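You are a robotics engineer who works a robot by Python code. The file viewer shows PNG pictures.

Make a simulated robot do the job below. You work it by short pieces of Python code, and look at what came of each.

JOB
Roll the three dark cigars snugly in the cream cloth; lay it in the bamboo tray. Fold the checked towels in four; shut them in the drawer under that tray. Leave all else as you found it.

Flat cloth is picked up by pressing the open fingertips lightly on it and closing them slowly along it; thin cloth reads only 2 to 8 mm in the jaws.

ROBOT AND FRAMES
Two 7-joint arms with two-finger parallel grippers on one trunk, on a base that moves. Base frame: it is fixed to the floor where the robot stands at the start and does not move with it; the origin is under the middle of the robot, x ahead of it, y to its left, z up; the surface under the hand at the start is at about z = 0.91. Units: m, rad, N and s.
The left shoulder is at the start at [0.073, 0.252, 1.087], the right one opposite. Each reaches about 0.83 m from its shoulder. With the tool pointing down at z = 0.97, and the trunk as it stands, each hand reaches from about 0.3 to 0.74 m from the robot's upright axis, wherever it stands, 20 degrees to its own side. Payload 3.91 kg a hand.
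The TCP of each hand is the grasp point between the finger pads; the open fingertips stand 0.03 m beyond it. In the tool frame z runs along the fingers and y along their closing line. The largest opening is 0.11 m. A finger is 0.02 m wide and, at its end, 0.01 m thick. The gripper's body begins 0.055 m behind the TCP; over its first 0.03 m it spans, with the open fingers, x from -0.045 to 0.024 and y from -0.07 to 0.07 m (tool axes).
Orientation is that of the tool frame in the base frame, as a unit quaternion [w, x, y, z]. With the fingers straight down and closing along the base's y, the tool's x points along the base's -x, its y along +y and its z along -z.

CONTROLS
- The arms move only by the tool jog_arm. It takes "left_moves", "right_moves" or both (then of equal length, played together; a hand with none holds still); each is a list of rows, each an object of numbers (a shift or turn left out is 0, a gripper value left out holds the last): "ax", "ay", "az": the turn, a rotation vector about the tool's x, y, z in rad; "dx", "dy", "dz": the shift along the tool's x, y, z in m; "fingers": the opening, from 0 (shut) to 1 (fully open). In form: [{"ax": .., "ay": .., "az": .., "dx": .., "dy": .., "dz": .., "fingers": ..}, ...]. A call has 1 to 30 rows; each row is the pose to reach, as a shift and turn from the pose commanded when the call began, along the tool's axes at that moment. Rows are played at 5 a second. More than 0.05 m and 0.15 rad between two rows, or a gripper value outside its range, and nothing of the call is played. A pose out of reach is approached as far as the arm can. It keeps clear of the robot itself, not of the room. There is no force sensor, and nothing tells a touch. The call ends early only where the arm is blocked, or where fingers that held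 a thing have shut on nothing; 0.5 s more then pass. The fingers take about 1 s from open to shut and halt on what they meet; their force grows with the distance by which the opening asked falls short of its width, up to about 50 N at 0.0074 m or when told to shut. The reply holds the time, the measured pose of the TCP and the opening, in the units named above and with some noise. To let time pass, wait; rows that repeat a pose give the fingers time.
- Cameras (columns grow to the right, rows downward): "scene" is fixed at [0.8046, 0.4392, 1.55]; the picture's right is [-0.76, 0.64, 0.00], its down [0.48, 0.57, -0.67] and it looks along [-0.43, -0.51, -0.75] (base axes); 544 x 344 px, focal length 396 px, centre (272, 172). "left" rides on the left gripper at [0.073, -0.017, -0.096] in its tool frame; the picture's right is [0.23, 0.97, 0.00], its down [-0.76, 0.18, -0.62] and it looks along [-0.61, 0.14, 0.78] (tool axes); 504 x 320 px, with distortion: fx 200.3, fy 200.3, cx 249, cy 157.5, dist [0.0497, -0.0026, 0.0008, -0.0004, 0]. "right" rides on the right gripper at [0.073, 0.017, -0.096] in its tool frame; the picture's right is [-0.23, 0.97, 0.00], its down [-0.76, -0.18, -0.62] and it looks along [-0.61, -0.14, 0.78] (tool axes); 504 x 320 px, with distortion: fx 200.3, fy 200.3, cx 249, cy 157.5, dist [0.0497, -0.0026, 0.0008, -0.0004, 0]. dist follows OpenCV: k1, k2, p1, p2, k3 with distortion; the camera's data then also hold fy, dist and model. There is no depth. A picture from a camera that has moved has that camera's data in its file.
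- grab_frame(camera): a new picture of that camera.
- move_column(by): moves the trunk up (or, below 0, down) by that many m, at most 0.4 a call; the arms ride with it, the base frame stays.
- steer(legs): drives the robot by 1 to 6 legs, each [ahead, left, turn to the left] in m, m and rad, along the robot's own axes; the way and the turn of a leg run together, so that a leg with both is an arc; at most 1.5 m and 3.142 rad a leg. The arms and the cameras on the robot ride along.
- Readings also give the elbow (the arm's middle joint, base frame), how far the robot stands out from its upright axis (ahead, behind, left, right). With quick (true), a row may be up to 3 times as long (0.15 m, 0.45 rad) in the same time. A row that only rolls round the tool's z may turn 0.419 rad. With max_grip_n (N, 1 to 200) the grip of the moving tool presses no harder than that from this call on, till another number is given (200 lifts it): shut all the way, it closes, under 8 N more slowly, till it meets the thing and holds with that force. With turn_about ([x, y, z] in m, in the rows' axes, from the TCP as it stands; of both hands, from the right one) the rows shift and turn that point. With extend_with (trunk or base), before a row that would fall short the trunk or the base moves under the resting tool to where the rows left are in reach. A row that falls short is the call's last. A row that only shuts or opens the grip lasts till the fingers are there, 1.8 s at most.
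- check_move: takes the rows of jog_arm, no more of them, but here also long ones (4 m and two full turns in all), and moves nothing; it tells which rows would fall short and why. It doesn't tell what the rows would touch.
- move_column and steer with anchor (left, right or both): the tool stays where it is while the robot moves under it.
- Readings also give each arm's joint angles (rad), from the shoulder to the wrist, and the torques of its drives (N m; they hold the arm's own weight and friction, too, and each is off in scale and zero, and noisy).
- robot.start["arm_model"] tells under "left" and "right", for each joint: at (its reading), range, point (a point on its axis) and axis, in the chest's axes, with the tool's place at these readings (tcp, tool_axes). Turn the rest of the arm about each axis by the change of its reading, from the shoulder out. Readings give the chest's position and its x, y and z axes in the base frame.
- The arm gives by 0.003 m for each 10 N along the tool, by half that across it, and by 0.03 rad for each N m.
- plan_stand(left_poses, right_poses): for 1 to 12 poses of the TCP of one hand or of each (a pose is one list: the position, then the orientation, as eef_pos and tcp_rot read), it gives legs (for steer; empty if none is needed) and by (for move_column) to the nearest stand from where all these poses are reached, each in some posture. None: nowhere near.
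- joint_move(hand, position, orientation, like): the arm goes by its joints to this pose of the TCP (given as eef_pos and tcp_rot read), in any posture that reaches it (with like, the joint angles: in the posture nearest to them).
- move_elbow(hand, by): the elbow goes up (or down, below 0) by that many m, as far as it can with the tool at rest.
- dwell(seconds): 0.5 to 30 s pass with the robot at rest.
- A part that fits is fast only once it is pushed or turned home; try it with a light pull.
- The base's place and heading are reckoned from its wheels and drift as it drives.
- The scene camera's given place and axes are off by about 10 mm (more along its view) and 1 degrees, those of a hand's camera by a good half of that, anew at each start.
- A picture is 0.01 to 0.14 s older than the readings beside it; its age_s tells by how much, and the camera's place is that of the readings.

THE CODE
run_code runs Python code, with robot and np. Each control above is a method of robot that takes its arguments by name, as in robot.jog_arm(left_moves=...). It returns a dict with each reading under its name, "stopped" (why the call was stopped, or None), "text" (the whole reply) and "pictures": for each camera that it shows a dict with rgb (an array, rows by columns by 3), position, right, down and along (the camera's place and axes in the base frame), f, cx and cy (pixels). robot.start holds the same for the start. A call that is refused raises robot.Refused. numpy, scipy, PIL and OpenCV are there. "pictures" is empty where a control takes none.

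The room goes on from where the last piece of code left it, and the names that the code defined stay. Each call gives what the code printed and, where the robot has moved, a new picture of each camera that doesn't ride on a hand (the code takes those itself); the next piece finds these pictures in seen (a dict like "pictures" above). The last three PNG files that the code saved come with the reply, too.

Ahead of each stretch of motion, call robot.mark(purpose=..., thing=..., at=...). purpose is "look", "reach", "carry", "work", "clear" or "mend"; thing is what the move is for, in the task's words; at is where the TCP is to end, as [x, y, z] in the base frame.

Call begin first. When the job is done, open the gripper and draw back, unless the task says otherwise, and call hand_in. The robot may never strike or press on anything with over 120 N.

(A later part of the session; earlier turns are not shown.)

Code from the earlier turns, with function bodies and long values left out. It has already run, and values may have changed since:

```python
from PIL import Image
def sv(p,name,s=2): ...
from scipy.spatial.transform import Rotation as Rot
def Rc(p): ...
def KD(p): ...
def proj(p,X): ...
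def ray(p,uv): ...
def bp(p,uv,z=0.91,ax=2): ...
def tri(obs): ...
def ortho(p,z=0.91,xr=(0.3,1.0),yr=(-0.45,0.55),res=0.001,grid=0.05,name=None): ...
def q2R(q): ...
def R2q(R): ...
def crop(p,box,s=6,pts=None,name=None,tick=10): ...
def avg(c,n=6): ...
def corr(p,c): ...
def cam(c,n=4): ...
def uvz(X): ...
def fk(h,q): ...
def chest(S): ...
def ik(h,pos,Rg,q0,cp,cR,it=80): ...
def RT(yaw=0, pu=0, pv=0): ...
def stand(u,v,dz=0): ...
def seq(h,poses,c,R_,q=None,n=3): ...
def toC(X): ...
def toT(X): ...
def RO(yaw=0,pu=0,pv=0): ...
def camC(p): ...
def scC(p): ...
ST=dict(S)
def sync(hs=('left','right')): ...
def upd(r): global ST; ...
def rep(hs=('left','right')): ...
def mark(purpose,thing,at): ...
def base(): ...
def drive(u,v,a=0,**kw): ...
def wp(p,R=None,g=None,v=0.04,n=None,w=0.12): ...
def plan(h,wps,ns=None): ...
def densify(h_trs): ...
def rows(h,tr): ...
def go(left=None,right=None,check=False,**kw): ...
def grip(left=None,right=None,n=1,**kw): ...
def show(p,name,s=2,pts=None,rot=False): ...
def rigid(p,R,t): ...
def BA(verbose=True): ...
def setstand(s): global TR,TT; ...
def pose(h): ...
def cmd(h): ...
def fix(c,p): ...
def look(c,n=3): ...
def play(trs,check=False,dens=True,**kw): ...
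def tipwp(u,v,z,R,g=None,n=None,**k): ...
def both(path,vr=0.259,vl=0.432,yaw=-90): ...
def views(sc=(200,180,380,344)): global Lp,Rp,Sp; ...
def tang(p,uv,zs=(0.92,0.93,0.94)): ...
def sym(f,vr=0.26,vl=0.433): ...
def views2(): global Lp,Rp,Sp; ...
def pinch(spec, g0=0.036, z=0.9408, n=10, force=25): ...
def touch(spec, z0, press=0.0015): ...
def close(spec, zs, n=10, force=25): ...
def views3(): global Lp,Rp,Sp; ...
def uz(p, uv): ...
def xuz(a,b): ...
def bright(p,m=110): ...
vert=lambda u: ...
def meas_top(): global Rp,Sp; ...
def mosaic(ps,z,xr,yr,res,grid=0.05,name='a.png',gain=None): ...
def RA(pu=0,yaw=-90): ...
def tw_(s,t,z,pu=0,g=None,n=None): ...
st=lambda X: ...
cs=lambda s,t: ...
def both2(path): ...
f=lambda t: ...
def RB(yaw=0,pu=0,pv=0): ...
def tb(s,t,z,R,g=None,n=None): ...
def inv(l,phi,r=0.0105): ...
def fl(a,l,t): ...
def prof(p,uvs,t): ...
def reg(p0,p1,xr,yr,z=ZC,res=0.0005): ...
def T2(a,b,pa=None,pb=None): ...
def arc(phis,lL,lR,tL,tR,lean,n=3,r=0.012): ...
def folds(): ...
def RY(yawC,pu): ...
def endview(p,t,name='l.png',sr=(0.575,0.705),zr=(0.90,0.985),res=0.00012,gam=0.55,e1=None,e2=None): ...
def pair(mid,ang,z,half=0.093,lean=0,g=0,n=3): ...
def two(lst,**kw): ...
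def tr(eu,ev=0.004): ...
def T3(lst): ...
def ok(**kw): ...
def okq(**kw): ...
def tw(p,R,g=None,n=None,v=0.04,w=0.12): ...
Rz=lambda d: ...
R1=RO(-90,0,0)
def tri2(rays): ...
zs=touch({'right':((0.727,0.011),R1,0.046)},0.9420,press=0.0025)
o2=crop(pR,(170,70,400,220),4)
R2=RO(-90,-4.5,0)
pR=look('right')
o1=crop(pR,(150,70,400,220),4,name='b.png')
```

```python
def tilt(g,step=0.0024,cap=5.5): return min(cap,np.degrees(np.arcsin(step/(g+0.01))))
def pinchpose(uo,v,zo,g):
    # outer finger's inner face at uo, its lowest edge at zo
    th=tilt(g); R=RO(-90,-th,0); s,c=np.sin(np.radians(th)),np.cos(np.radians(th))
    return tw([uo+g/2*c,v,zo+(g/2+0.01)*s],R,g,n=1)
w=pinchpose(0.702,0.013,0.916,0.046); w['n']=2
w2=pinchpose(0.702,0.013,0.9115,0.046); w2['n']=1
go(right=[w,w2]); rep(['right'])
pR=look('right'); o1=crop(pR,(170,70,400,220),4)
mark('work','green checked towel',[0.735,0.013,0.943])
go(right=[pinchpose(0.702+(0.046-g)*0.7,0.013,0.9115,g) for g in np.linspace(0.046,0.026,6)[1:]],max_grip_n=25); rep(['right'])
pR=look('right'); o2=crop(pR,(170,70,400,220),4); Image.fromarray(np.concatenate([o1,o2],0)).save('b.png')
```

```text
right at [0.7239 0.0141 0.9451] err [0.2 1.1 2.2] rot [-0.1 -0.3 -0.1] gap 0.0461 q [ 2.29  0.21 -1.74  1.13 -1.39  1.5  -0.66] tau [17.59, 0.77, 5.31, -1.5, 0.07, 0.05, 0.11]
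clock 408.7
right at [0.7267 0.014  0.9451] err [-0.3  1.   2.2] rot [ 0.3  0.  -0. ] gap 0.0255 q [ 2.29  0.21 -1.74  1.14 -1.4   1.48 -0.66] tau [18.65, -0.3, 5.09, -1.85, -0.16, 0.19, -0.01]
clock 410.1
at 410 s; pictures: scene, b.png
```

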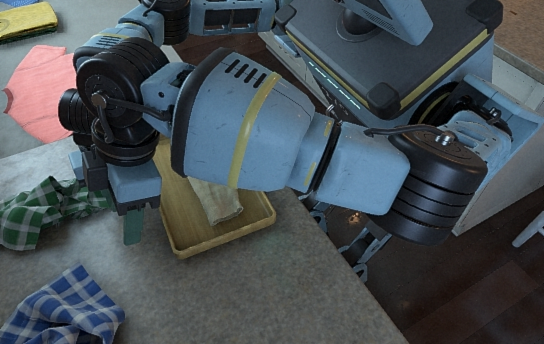

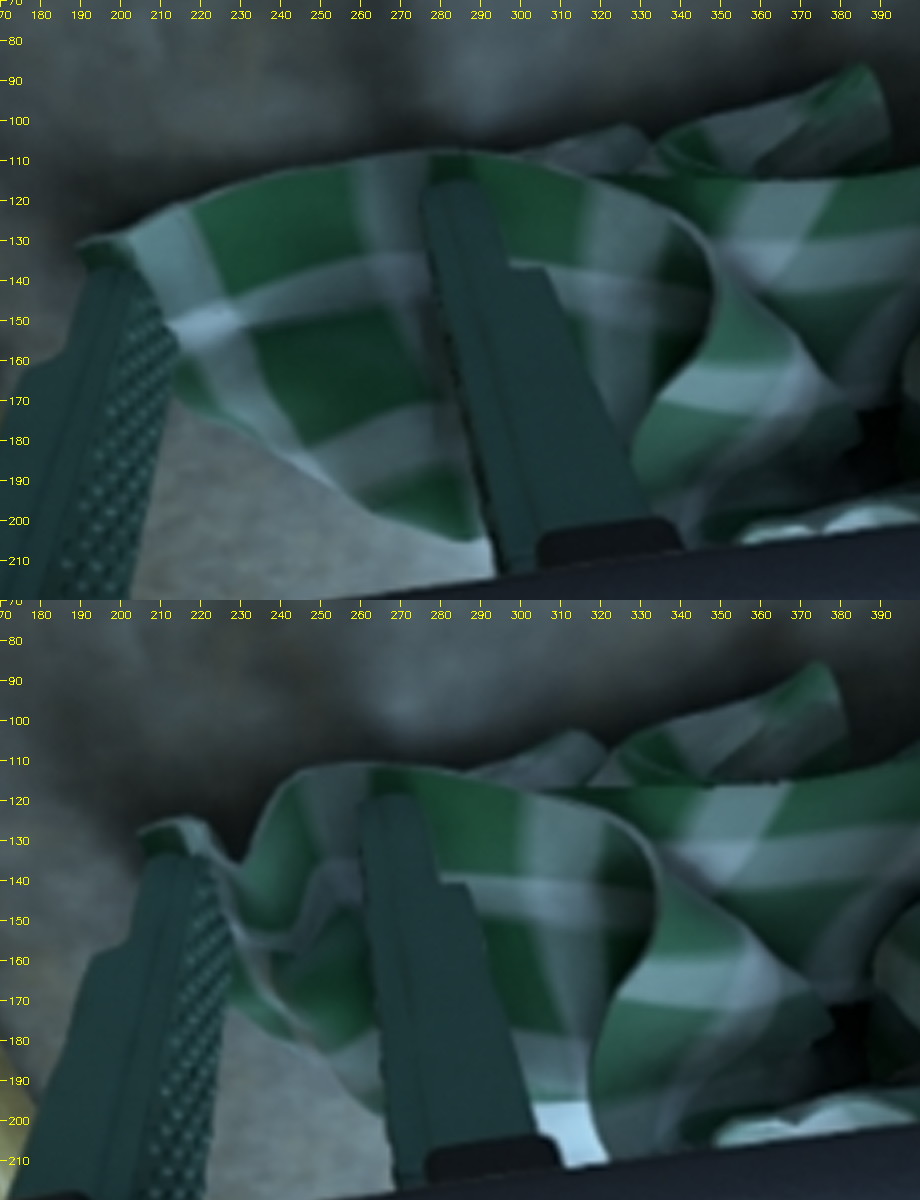

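```python
try:
    go(right=[pinchpose(0.702+(0.046-g)*0.7,0.013,0.9118,g) for g in [0.021,0.016,0.011,0.006,0.0,0.0]],max_grip_n=25)
except RuntimeError as e: print(e)
rep(['right'])
pR=look('right'); o2=crop(pR,(170,70,400,220),4,name='b.png')
```

```text
right at [0.7315 0.0143 0.9446] err [0.2 1.3 2. ] rot [-0.1  0.2  0.1] gap 0.0023 q [ 2.29  0.21 -1.75  1.14 -1.42  1.47 -0.66] tau [18.94, 0.7, 6.12, -2.01, -0.2, 0.05, -0.06]
clock 411.3
at 411 s; pictures: scene, b.png
```

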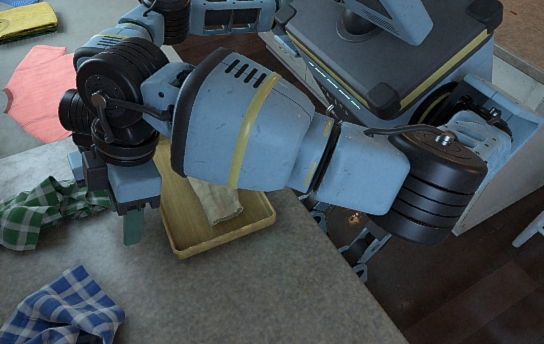

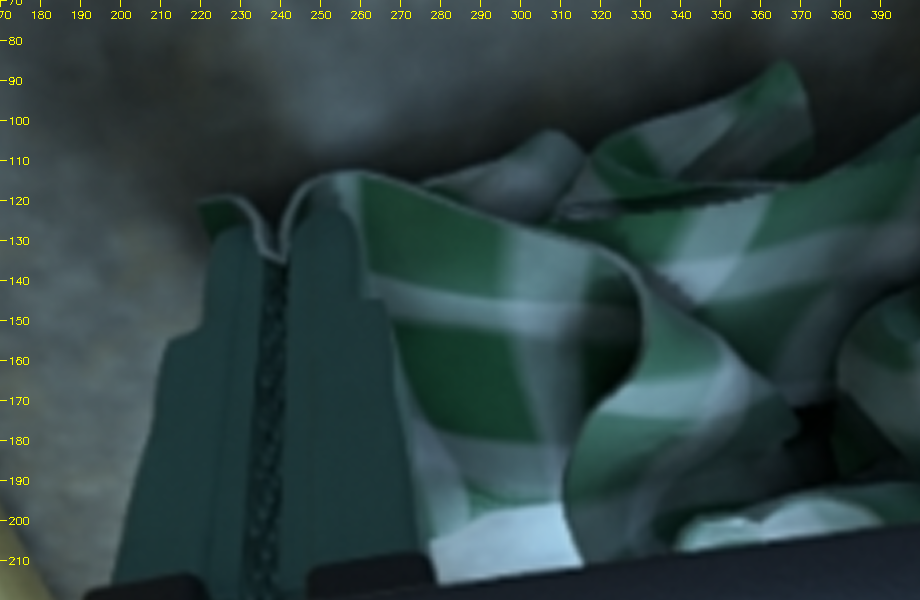

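```python
mark('carry','green checked towel',[0.735,-0.125,1.05])
RL=Rz(-15)@RO(0,-44,0)
wr=[tw([0.735,0.005,0.955],RO(-80,-6,0),0,n=3),tw([0.742,-0.06,1.00],RO(-40,-10,0),0,n=5),tw([0.745,-0.125,1.02],RO(0,-12,0),0,n=5)]
p0,R0=cmd('left')
wl=[wp(p0+np.array([0.01,-0.005,-0.005]),RO(0,-18,0),0.05,n=3),tw([0.80,0.16,1.05],Rz(-7)@RO(0,-30,0),0.045,n=5),tw([0.855,0.085,0.995],Rz(-15)@RO(0,-38,0),0.04,n=5)]
print(okq(left=wl,right=wr))
go(left=wl,right=wr); rep()
pL=look('left'); pR=look('right'); pS=look('scene'); show(pL,'l.png',2); show(pR,'r.png',2)
```

```text
OK
left at [0.8367 0.0907 1.0192] err [-0.4  1.   0.5] rot [ 0.   0.2 -0.1] gap 0.0406 q [ 2.37  0.09 -1.82  0.98  1.5  -1.    0.71] tau [21.67, 0.51, 6.37, -2.29, -0.39, 0.47, 0.0]
right at [ 0.7388 -0.1242  1.0495] err [0.  0.8 0.2] rot [-0.2 -0.1 -0.1] gap 0.0026 q [ 2.43  0.54 -1.65  1.3  -1.48  1.58 -2.38] tau [19.59, -1.42, 7.43, -1.61, -0.17, 0.03, -0.02]
clock 415.2
at 415 s; pictures: scene, l.png, r.png
```

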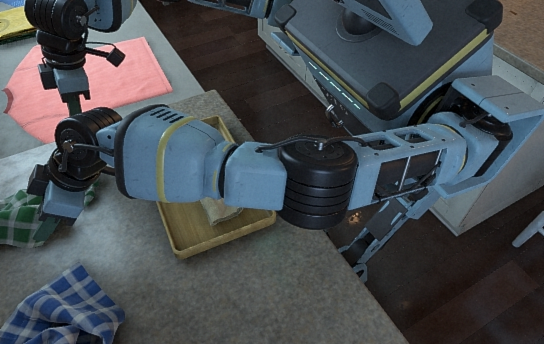

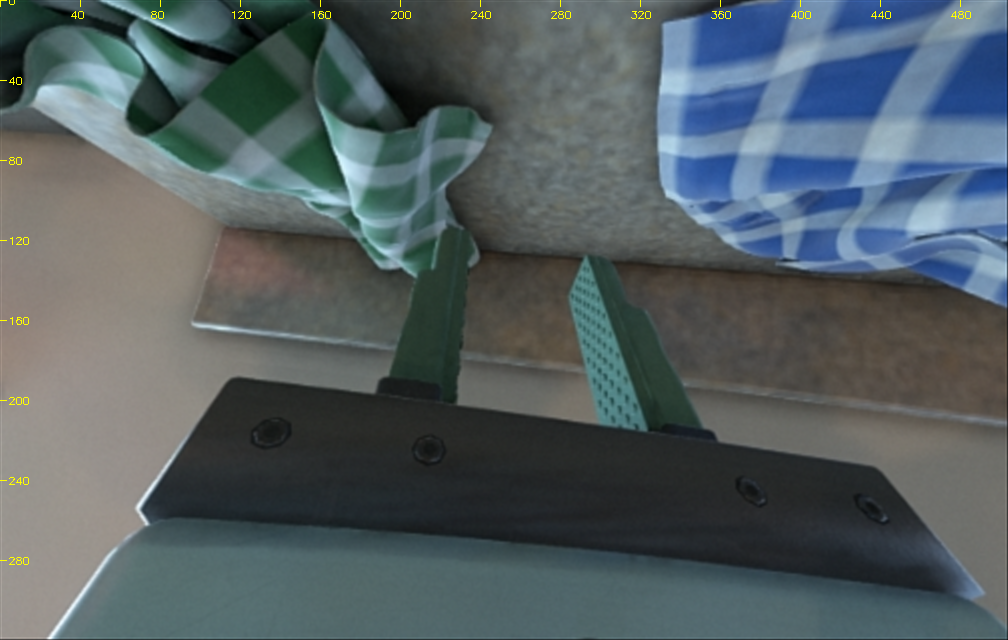

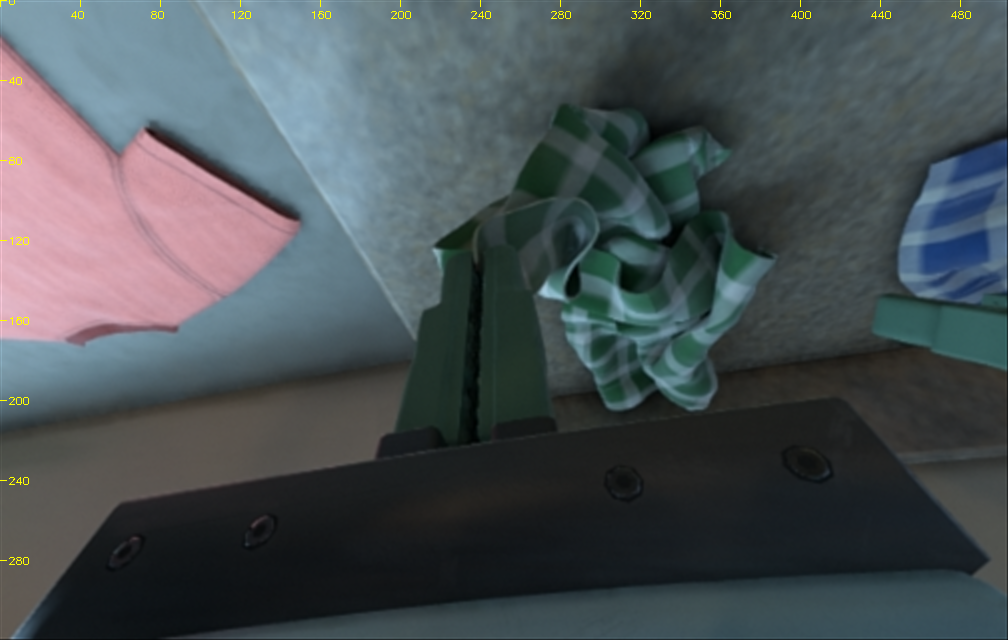

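```python
o1=crop(pL,(140,0,270,140),7,name='a.png'); o2=crop(pR,(310,85,410,210),8,name='b.png'); o3=crop(pS,(0,170,100,270),8,name='c.png')
print(tri([(pL,[245,63]),(pR,[387,128])]))
print(tri([(pL,[165,10]),(pR,[360,106])]))
```

```text
(array([0.8876, 0.0587, 0.9111]), [0.0003, 0.0003])
(array([0.8284, 0.0079, 0.9197]), [0.0, 0.0])
at 415 s; pictures: a.png, b.png, c.png
```

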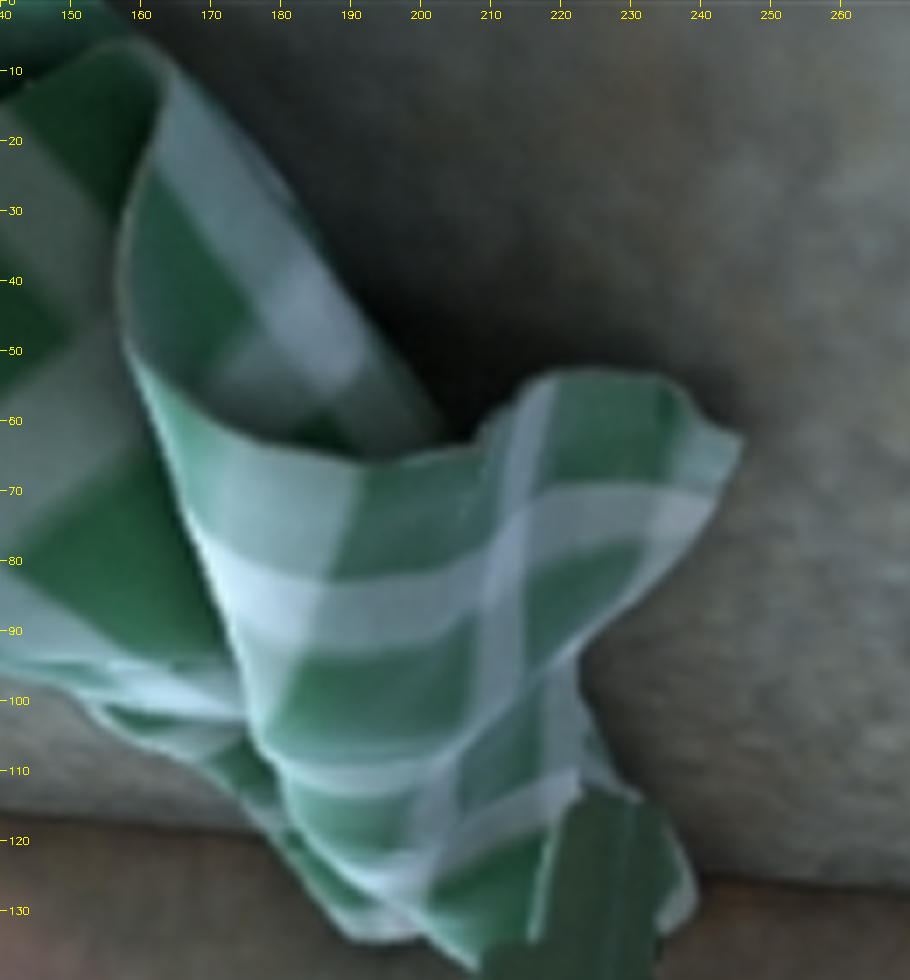

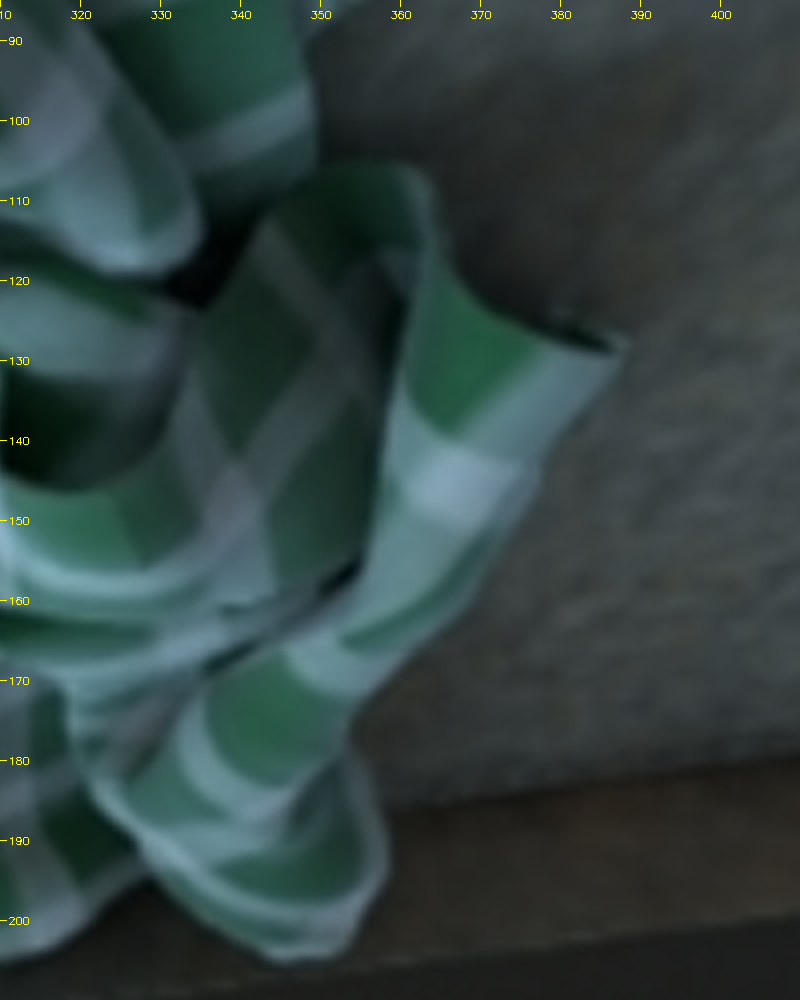

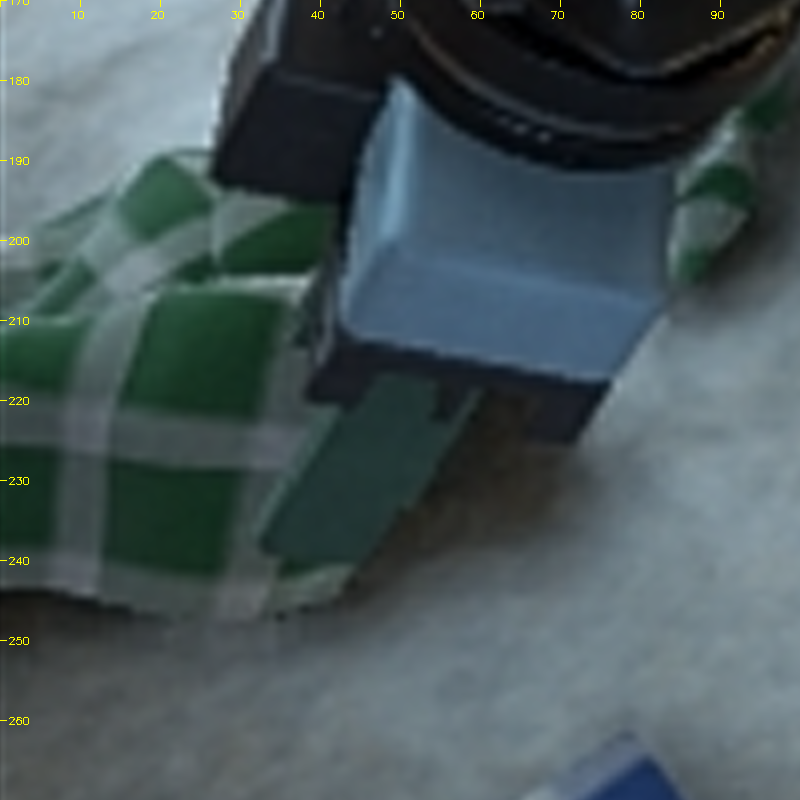

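```python
for n,a,b in [('corner',[245.5,63],[44,243]),('border x1',[240,74],[31,246]),('x11',[213.5,75],[34,225]),('x21',[178,86],[36,206]),('x12',[205,109],[11,224])]:
    print(n,tri([(pL,a),(pS,b)]))
for n,a,b in [('x21',[178,86],[368,146]),('edge2',[172,62],[378,127]),('edge2b',[191,66],[387,129]),('x22',[181,110],[350,168])]:
    print(n,tri([(pL,a),(pR,b)]))
print(bp(pL,[[245.5,63],[235,54],[219,53],[213,56],[208,63]],0.914).round(4))
print(bp(pL,[[245.5,63],[235,54],[219,53],[213,56],[208,63]],0.93).round(4), pL['position'])
```

```text
corner (array([0.8706, 0.0629, 0.9244]), [0.0002, 0.0002])
border x1 (array([0.8931, 0.0541, 0.9194]), [0.0, 0.0])
x11 (array([0.8745, 0.0319, 0.939 ]), [0.0036, 0.0036])
x21 (array([0.8599, 0.0097, 0.9612]), [0.0027, 0.0027])
x12 (array([0.9066, 0.0194, 0.9544]), [0.0, 0.0])
x21 (array([0.8627, 0.0098, 0.9571]), [0.0003, 0.0003])
edge2 (array([0.8366, 0.0162, 0.9537]), [0.0012, 0.0012])
edge2b (array([0.8431, 0.0278, 0.9521]), [0.0002, 0.0002])
x22 (array([ 0.9041, -0.0053,  0.9586]), [0.0005, 0.0005])
[[0.8836 0.06   0.914 ]
 [0.8727 0.0513 0.914 ]
 [0.8725 0.0361 0.914 ]
 [0.8767 0.0293 0.914 ]
 [0.8867 0.0214 0.914 ]]
[[0.864  0.0642 0.93  ]
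 [0.8543 0.0565 0.93  ]
 [0.8542 0.0431 0.93  ]
 [0.8579 0.037  0.93  ]
 [0.8667 0.0301 0.93  ]] [0.7173 0.0952 1.0495]
at 415 s; pictures: none, as the robot has not moved
```

```python
def fp(O,R0,side,g,z,step=0.0,n=1,cap=5.5):
    # O: xy of the outer finger's inner face (tip centre line); z: lowest point of the fingers; outer finger lower by step
    d=side*R0[:,1].copy(); d[2]=0; d/=np.linalg.norm(d)
    th=np.sign(step)*min(np.radians(cap),np.arcsin(min(1,abs(step)/(g+0.01))))
    R=Rot.from_rotvec(th*np.cross([0,0,1],d)).as_matrix()@R0
    low=min((s*(g/2+k)*R[:,1]+x*R[:,0])[2] for s in(-1,1) for k in(0,0.01) for x in(-0.01,0.01))
    c=np.array([O[0],O[1],0])-d*g/2; c[2]=z-low
    return tw(c,R,g,n=n)
def tips(h,z=None):
    p,R=pose(h); g=ST[h+'_finger_gap']
    T=np.array([p+0.03*R[:,2]+s*(g/2+k)*R[:,1]+x*R[:,0] for s in(-1,1) for k in(0,0.01) for x in(-0.01,0.01)])
    if z is not None: T[:,2]=z
    return T
for yw,ln in [(-22,-32),(-22,-35),(-22,-38),(-22,-41)]:
    RL=Rz(yw)@RO(0,ln,0)
    print(yw,ln,okq(left=[fp((0.886,0.048),RL,1,0.028,0.965,0.001,n=3),fp((0.886,0.048),RL,1,0.028,0.909,0.001,n=3),fp((0.877,0.024),RL,1,0.0,0.909,0.001,n=3)]))
```

```text
-22 -32 left hand would fall short: row 3, 4, 5, 6, 7, 8, 9 (row 3: the arm is stretched; short by 0.013 m and 0.052 rad; no clear posture reaches the last pose from here; it does with the base 0.1 m ahead and 0.0 to the left; it does with the tool turned by [-0.279, 
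-22 -35 OK
-22 -38 OK
-22 -41 OK
at 415 s; pictures: scene
```

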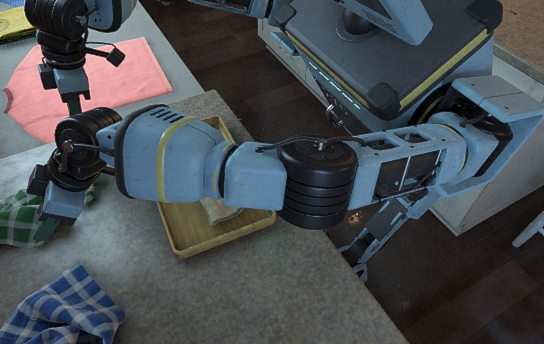

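```python
RL=Rz(-22)@RO(0,-37,0)
mark('reach','green checked towel',[0.865,0.04,0.945])
w=[fp((0.884,0.051),RL,1,0.030,0.962,0.001,n=3),fp((0.885,0.049),RL,1,0.030,0.921,0.001,n=4)]
go(left=w); rep(['left'])
pL=look('left'); pS=look('scene'); crop(pL,(150,50,350,200),5,pts=proj(pL,tips('left',0.914)),name='a.png'); crop(pS,(0,170,100,270),8,name='c.png');
```

```text
left at [0.8628 0.043  0.9514] err [-0.   0.6 -0.2] rot [-0.1 -0.2  0.1] gap 0.0296 q [ 2.17 -0.12 -1.72  0.58  1.54 -0.92  0.38] tau [22.68, -0.04, 4.11, -1.31, -0.29, 0.69, 0.02]
clock 417.1
at 417 s; pictures: scene, a.png, c.png
```

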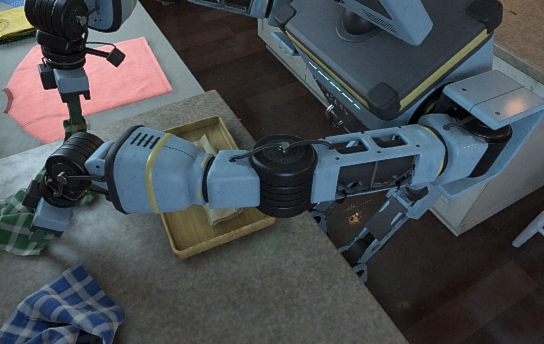

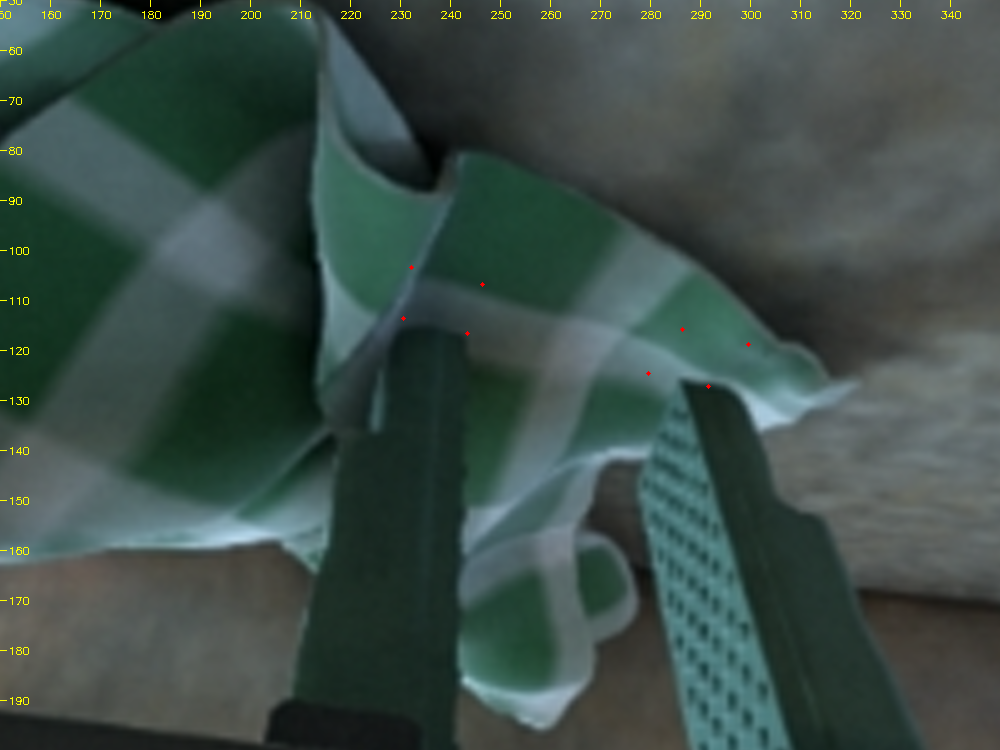

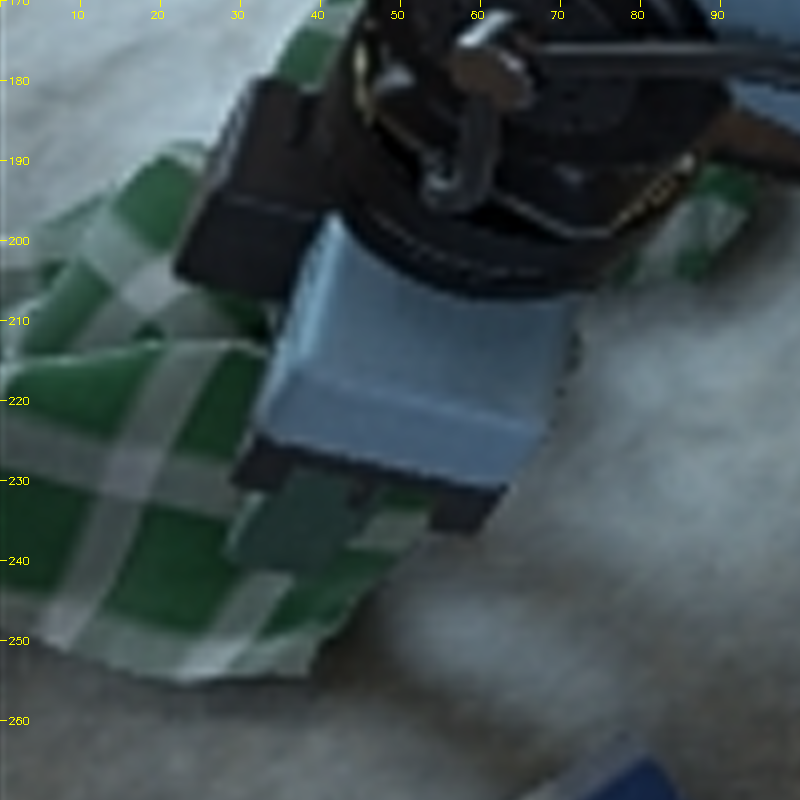

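```python
print(tri([(pL,[322,127]),(pS,[38.5,254.5])]))
dL=RL[:,1]
O=np.array([0.885,0.049])+0.012*dL[:2]
go(left=[fp(O,RL,1,0.042,0.919,0.001,n=2),fp(O,RL,1,0.042,0.9115,0.001,n=2)]); rep(['left'])
pL=look('left'); pS=look('scene'); crop(pL,(150,50,350,200),5,pts=proj(pL,tips('left',0.914)),name='a.png'); crop(pS,(0,170,100,270),8,name='c.png');
```

```text
(array([0.8846, 0.0775, 0.918 ]), [0.0, 0.0])
left at [0.8646 0.0488 0.9421] err [-0.5  1.  -0. ] rot [-0.4 -0.1  0.1] gap 0.0415 q [ 2.16 -0.1  -1.72  0.59  1.53 -0.9   0.38] tau [21.84, -0.02, 4.31, -0.73, -0.28, 0.68, 0.07]
clock 418.4
at 418 s; pictures: scene, a.png, c.png
```

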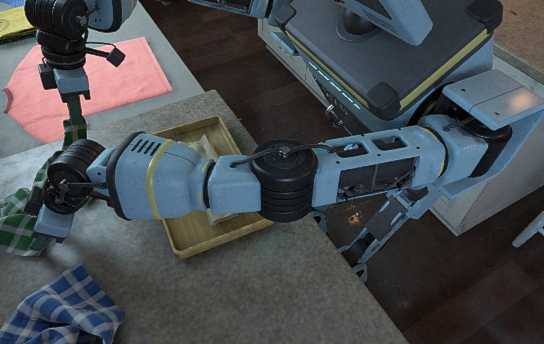

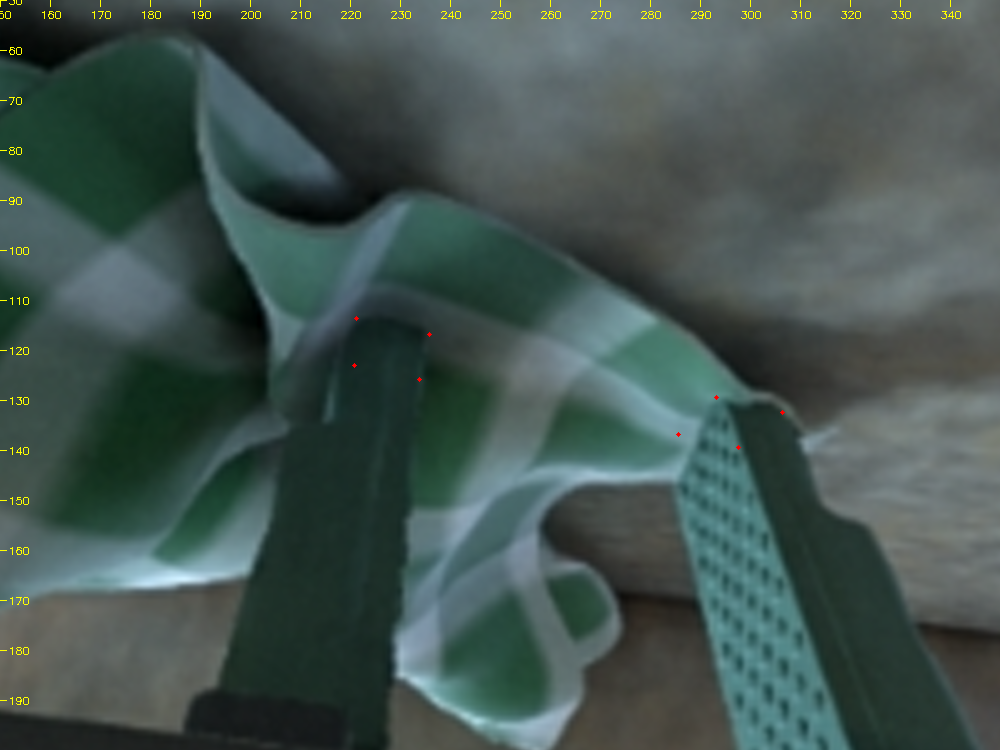

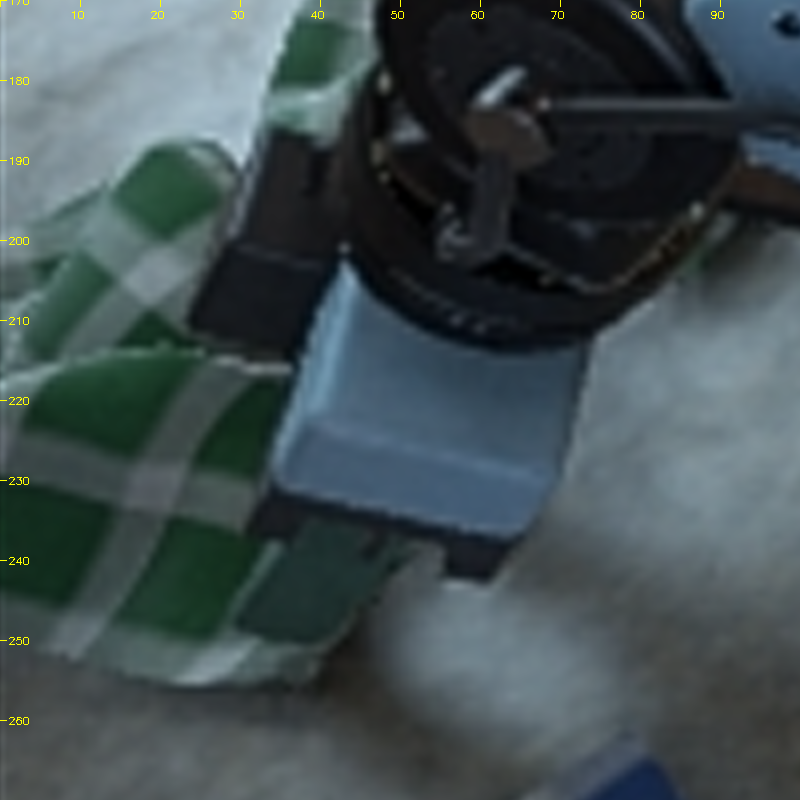

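```python
def press(h,O,R0,side,g,z0,step,want=0.0018,dz=0.0025):
    z=z0
    for k in range(5):
        go(**{h:[fp(O,R0,side,g,z,step,n=1)]}); e=pose(h)[0][2]-cmd(h)[0][2]; print(h,'z %.4f give %.1f'%(z,e*1000))
        if e>0.0009: return z+e-want
        z-=dz
    raise RuntimeError('no contact')
zl=press('left',O,RL,1,0.042,0.908,0.001); print(zl)
mark('work','green checked towel',[0.864,0.046,0.94])
go(left=[fp(O-dL[:2]*(0.042-g)*0.6,RL,1,g,zl,0.001) for g in np.linspace(0.042,0.022,6)[1:]],max_grip_n=25); rep(['left'])
pL=look('left'); crop(pL,(150,50,350,200),5,name='a.png');
```

```text
left z 0.9080 give 0.3
left z 0.9055 give 2.2
0.9058956474498204
left at [0.8645 0.0477 0.9381] err [0.1 1.4 1.5] rot [ 0.2 -0.1  0.1] gap 0.0217 q [ 2.15 -0.11 -1.71  0.57  1.52 -0.9   0.37] tau [19.63, -0.89, 3.79, -0.83, 0.05, 0.19, -0.01]
clock 420.6
at 421 s; pictures: scene, a.png
```

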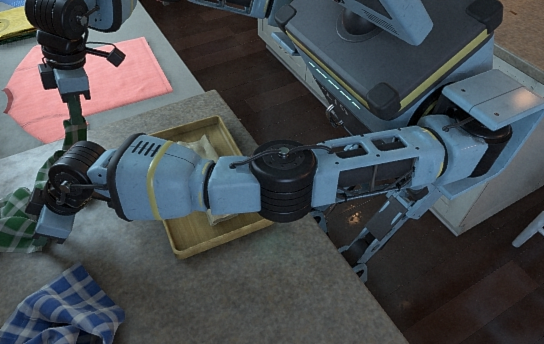

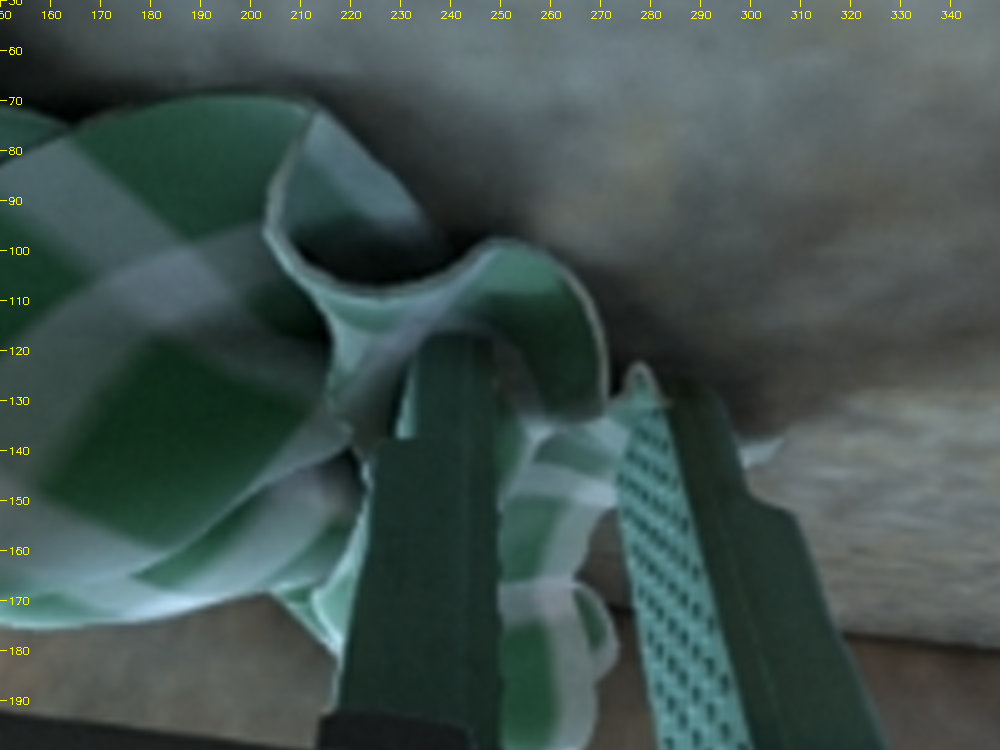

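```python
try: go(left=[fp(O-dL[:2]*(0.042-g)*0.6,RL,1,g,zl,0.001) for g in [0.017,0.012,0.006,0.0,0.0]],max_grip_n=25)
except RuntimeError as e: print(e)
rep()
pL=look('left'); crop(pL,(150,50,350,200),5,name='a.png');
```

```text
left at [0.8637 0.0466 0.9381] err [-0.5  1.   1.4] rot [ 0.  -0.2 -0. ] gap 0.0023 q [ 2.13 -0.09 -1.67  0.58  1.55 -0.89  0.35] tau [20.66, -0.56, 4.14, -0.21, 0.02, 0.3, 0.04]
right at [ 0.7386 -0.1242  1.0497] err [-0.1  0.8  0.4] rot [-0.2 -0.1 -0.1] gap 0.0026 q [ 2.43  0.54 -1.65  1.3  -1.48  1.58 -2.38] tau [19.86, -0.7, 7.14, -2.02, -0.08, 0.12, 0.0]
clock 422.2
at 422 s; pictures: scene, a.png
```

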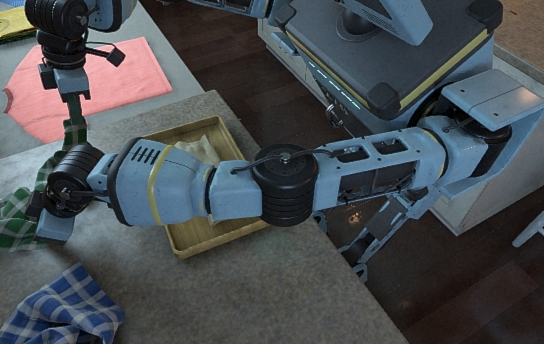

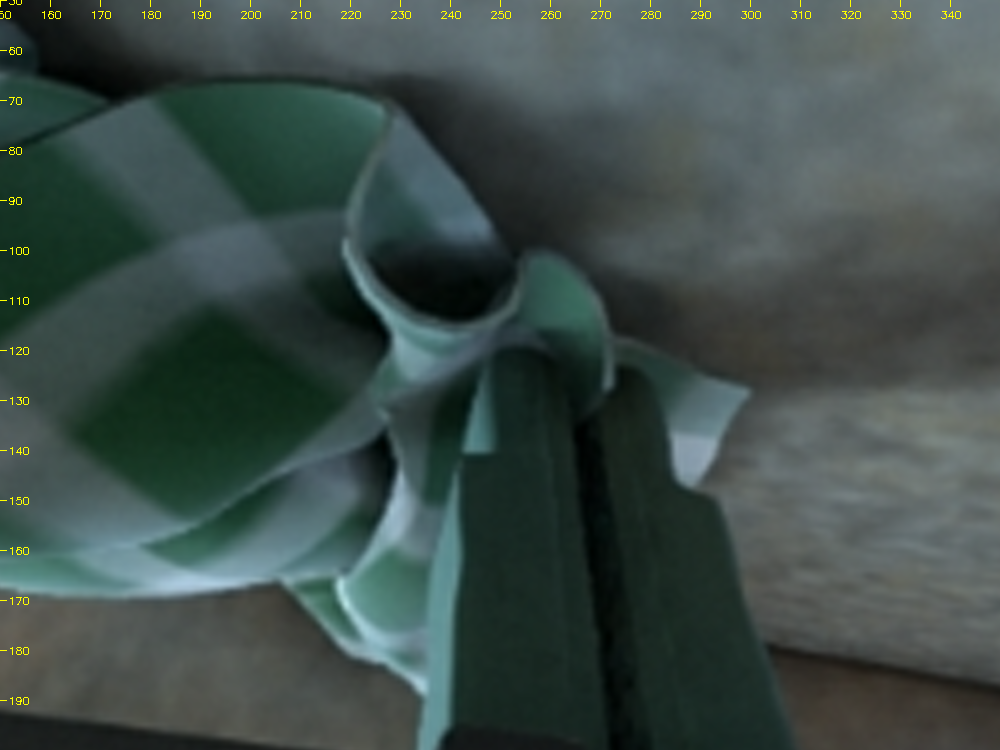

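```python
mark('carry','green checked towel',[0.71,0.02,1.34])
wl=[tw([0.868,0.045,0.96],Rz(-20)@RO(0,-38,0),0,n=3),tw([0.80,0.09,1.12],Rz(-10)@RO(0,-40,0),0,n=5),tw([0.735,0.14,1.32],RO(0,-42,0),0,n=6)]
wr=[tw([0.745,-0.127,1.035],RO(0,-16,0),0,n=3),tw([0.745,-0.13,1.14],RO(0,-30,0),0,n=5),tw([0.735,-0.13,1.32],RO(0,-42,0),0,n=6)]
s=okq(left=wl,right=wr); print(s)
if s=='OK':
    go(left=wl,right=wr); rep()
    pL=look('left'); pR=look('right'); pS=look('scene'); show(pL,'l.png',2); show(pR,'r.png',2); show(pS,'s.png',2)
```

```text
OK
left at [0.7144 0.141  1.3423] err [-0.5  1.  -0. ] rot [ 0.2  0.1 -0.2] gap 0.0023 q [ 2.82  0.12 -1.47  0.92  1.5  -1.64  0.79] tau [16.22, 1.9, 4.72, -2.77, -0.6, 0.56, 0.04]
right at [ 0.7142 -0.1291  1.3421] err [-0.7  0.9 -0.2] rot [-0.1  0.3 -0.1] gap 0.0026 q [ 2.82  0.46 -1.46  1.11 -1.63  1.66 -2.49] tau [17.19, -1.45, 5.01, -1.77, -0.29, -0.36, -0.04]
clock 426.1
at 428 s; pictures: scene, l.png, r.png, s.png
```

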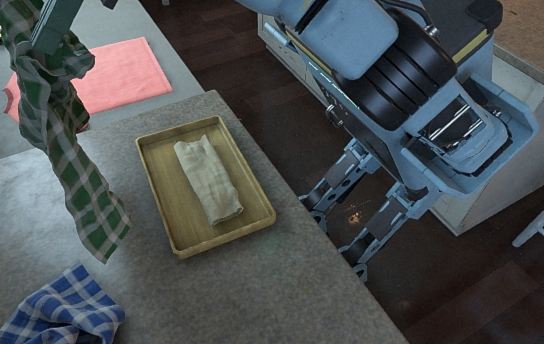

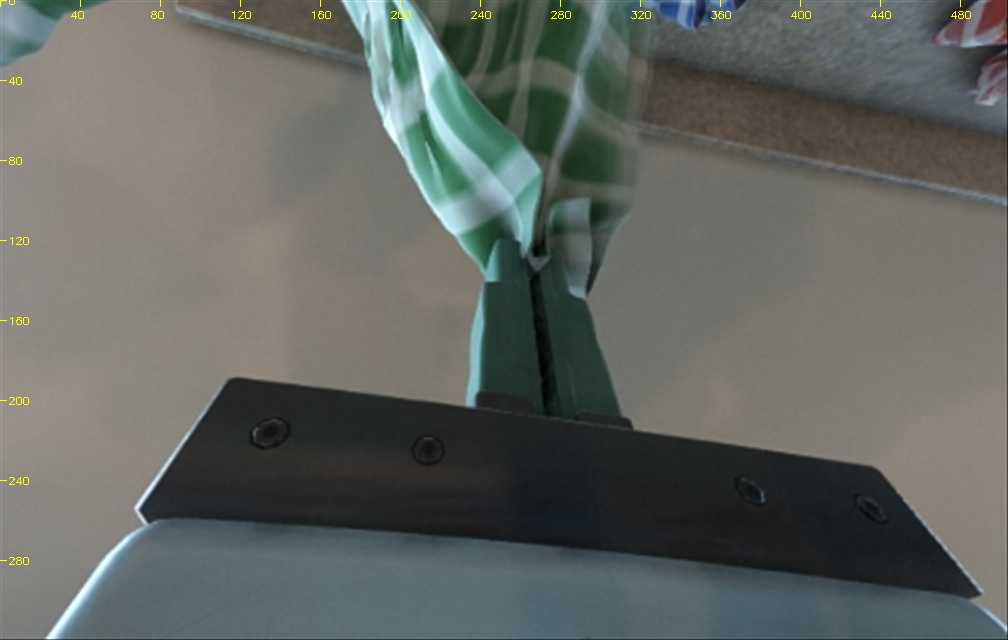

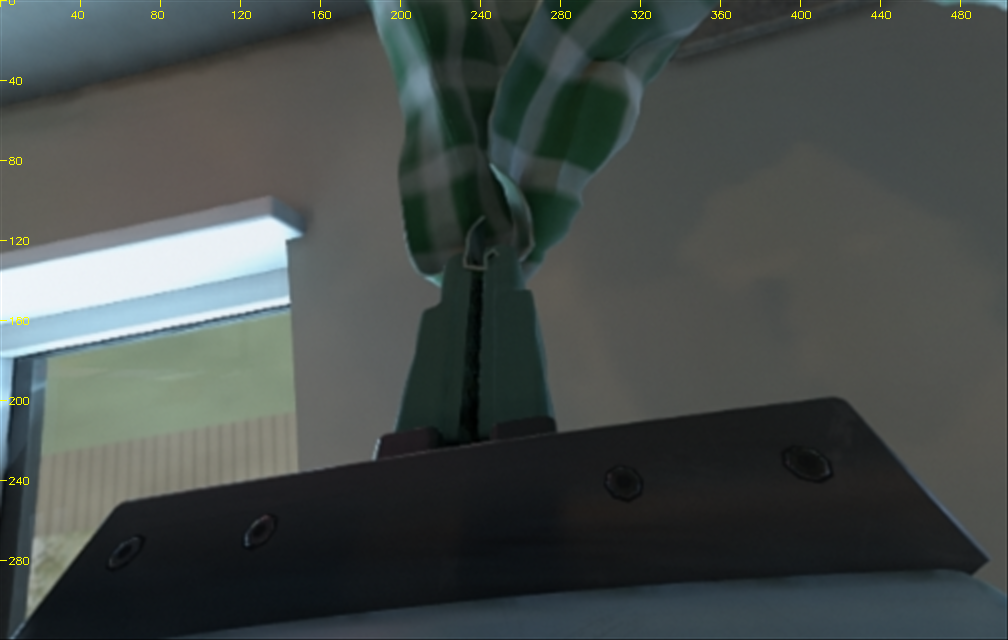

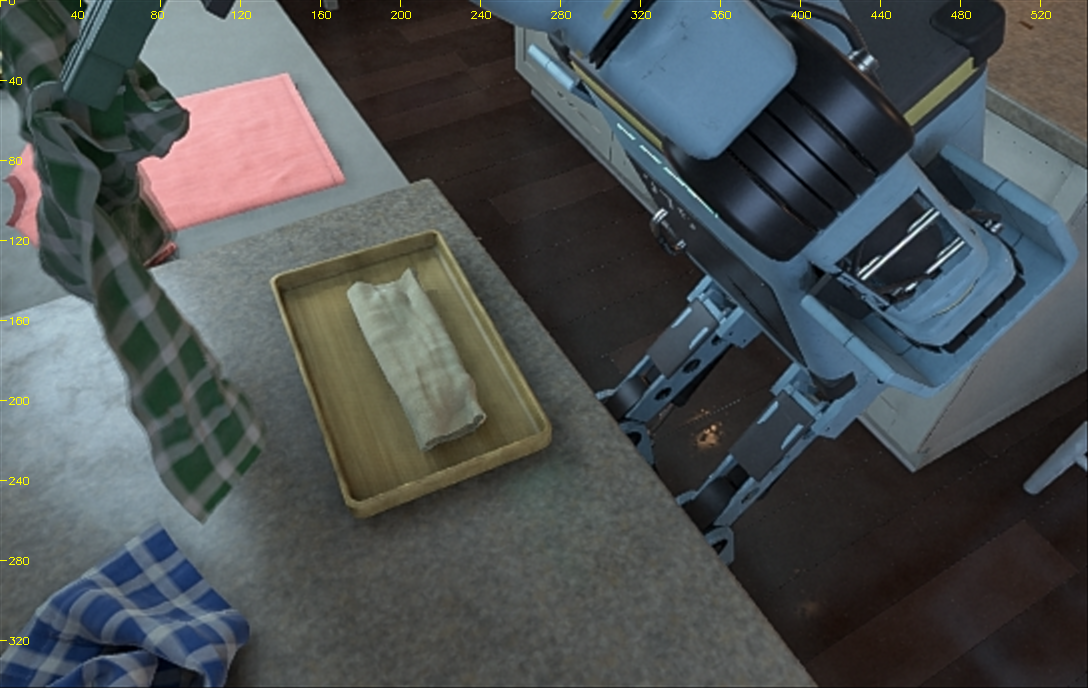

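```python
print(bp(pS,[[102,261],[132,217]],0.735,ax=0).round(3))
print(bp(pS,[[265,45],[457,235],[544,185]],0.0).round(3))
RH=RO(0,-42,0)
mark('work','green checked towel',[0.71,0.21,1.34])
go(left=[tw([0.735,0.21,1.32],RH,0,n=4)],right=[tw([0.735,-0.13,1.32],RH,0,n=4)]); rep()
pL=look('left'); pR=look('right'); pS=look('scene'); show(pL,'l.png',2); show(pR,'r.png',2); show(pS,'s.png',2)
```

```text
[[ 0.735  0.432  1.332]
 [ 0.735 -0.726 -0.092]]
[[-0.535 -1.653  0.   ]
 [-0.533  0.167  0.   ]
 [-1.152  0.172  0.   ]]
left at [0.7145 0.2111 1.3418] err [-0.4  1.1 -0.5] rot [ 0.2 -0.  -0.2] gap 0.0023 q [ 2.8   0.3  -1.44  1.06  1.48 -1.66  0.75] tau [16.37, -0.62, 5.02, -2.52, -0.67, 0.44, -0.02]
right at [ 0.7139 -0.1284  1.3425] err [-1.1  1.6  0.2] rot [-0.1  0.3 -0.1] gap 0.0026 q [ 2.82  0.46 -1.46  1.11 -1.63  1.66 -2.49] tau [16.55, -2.06, 5.3, -2.4, -0.46, -0.27, 0.03]
clock 429.0
at 430 s; pictures: scene, l.png, r.png, s.png
```

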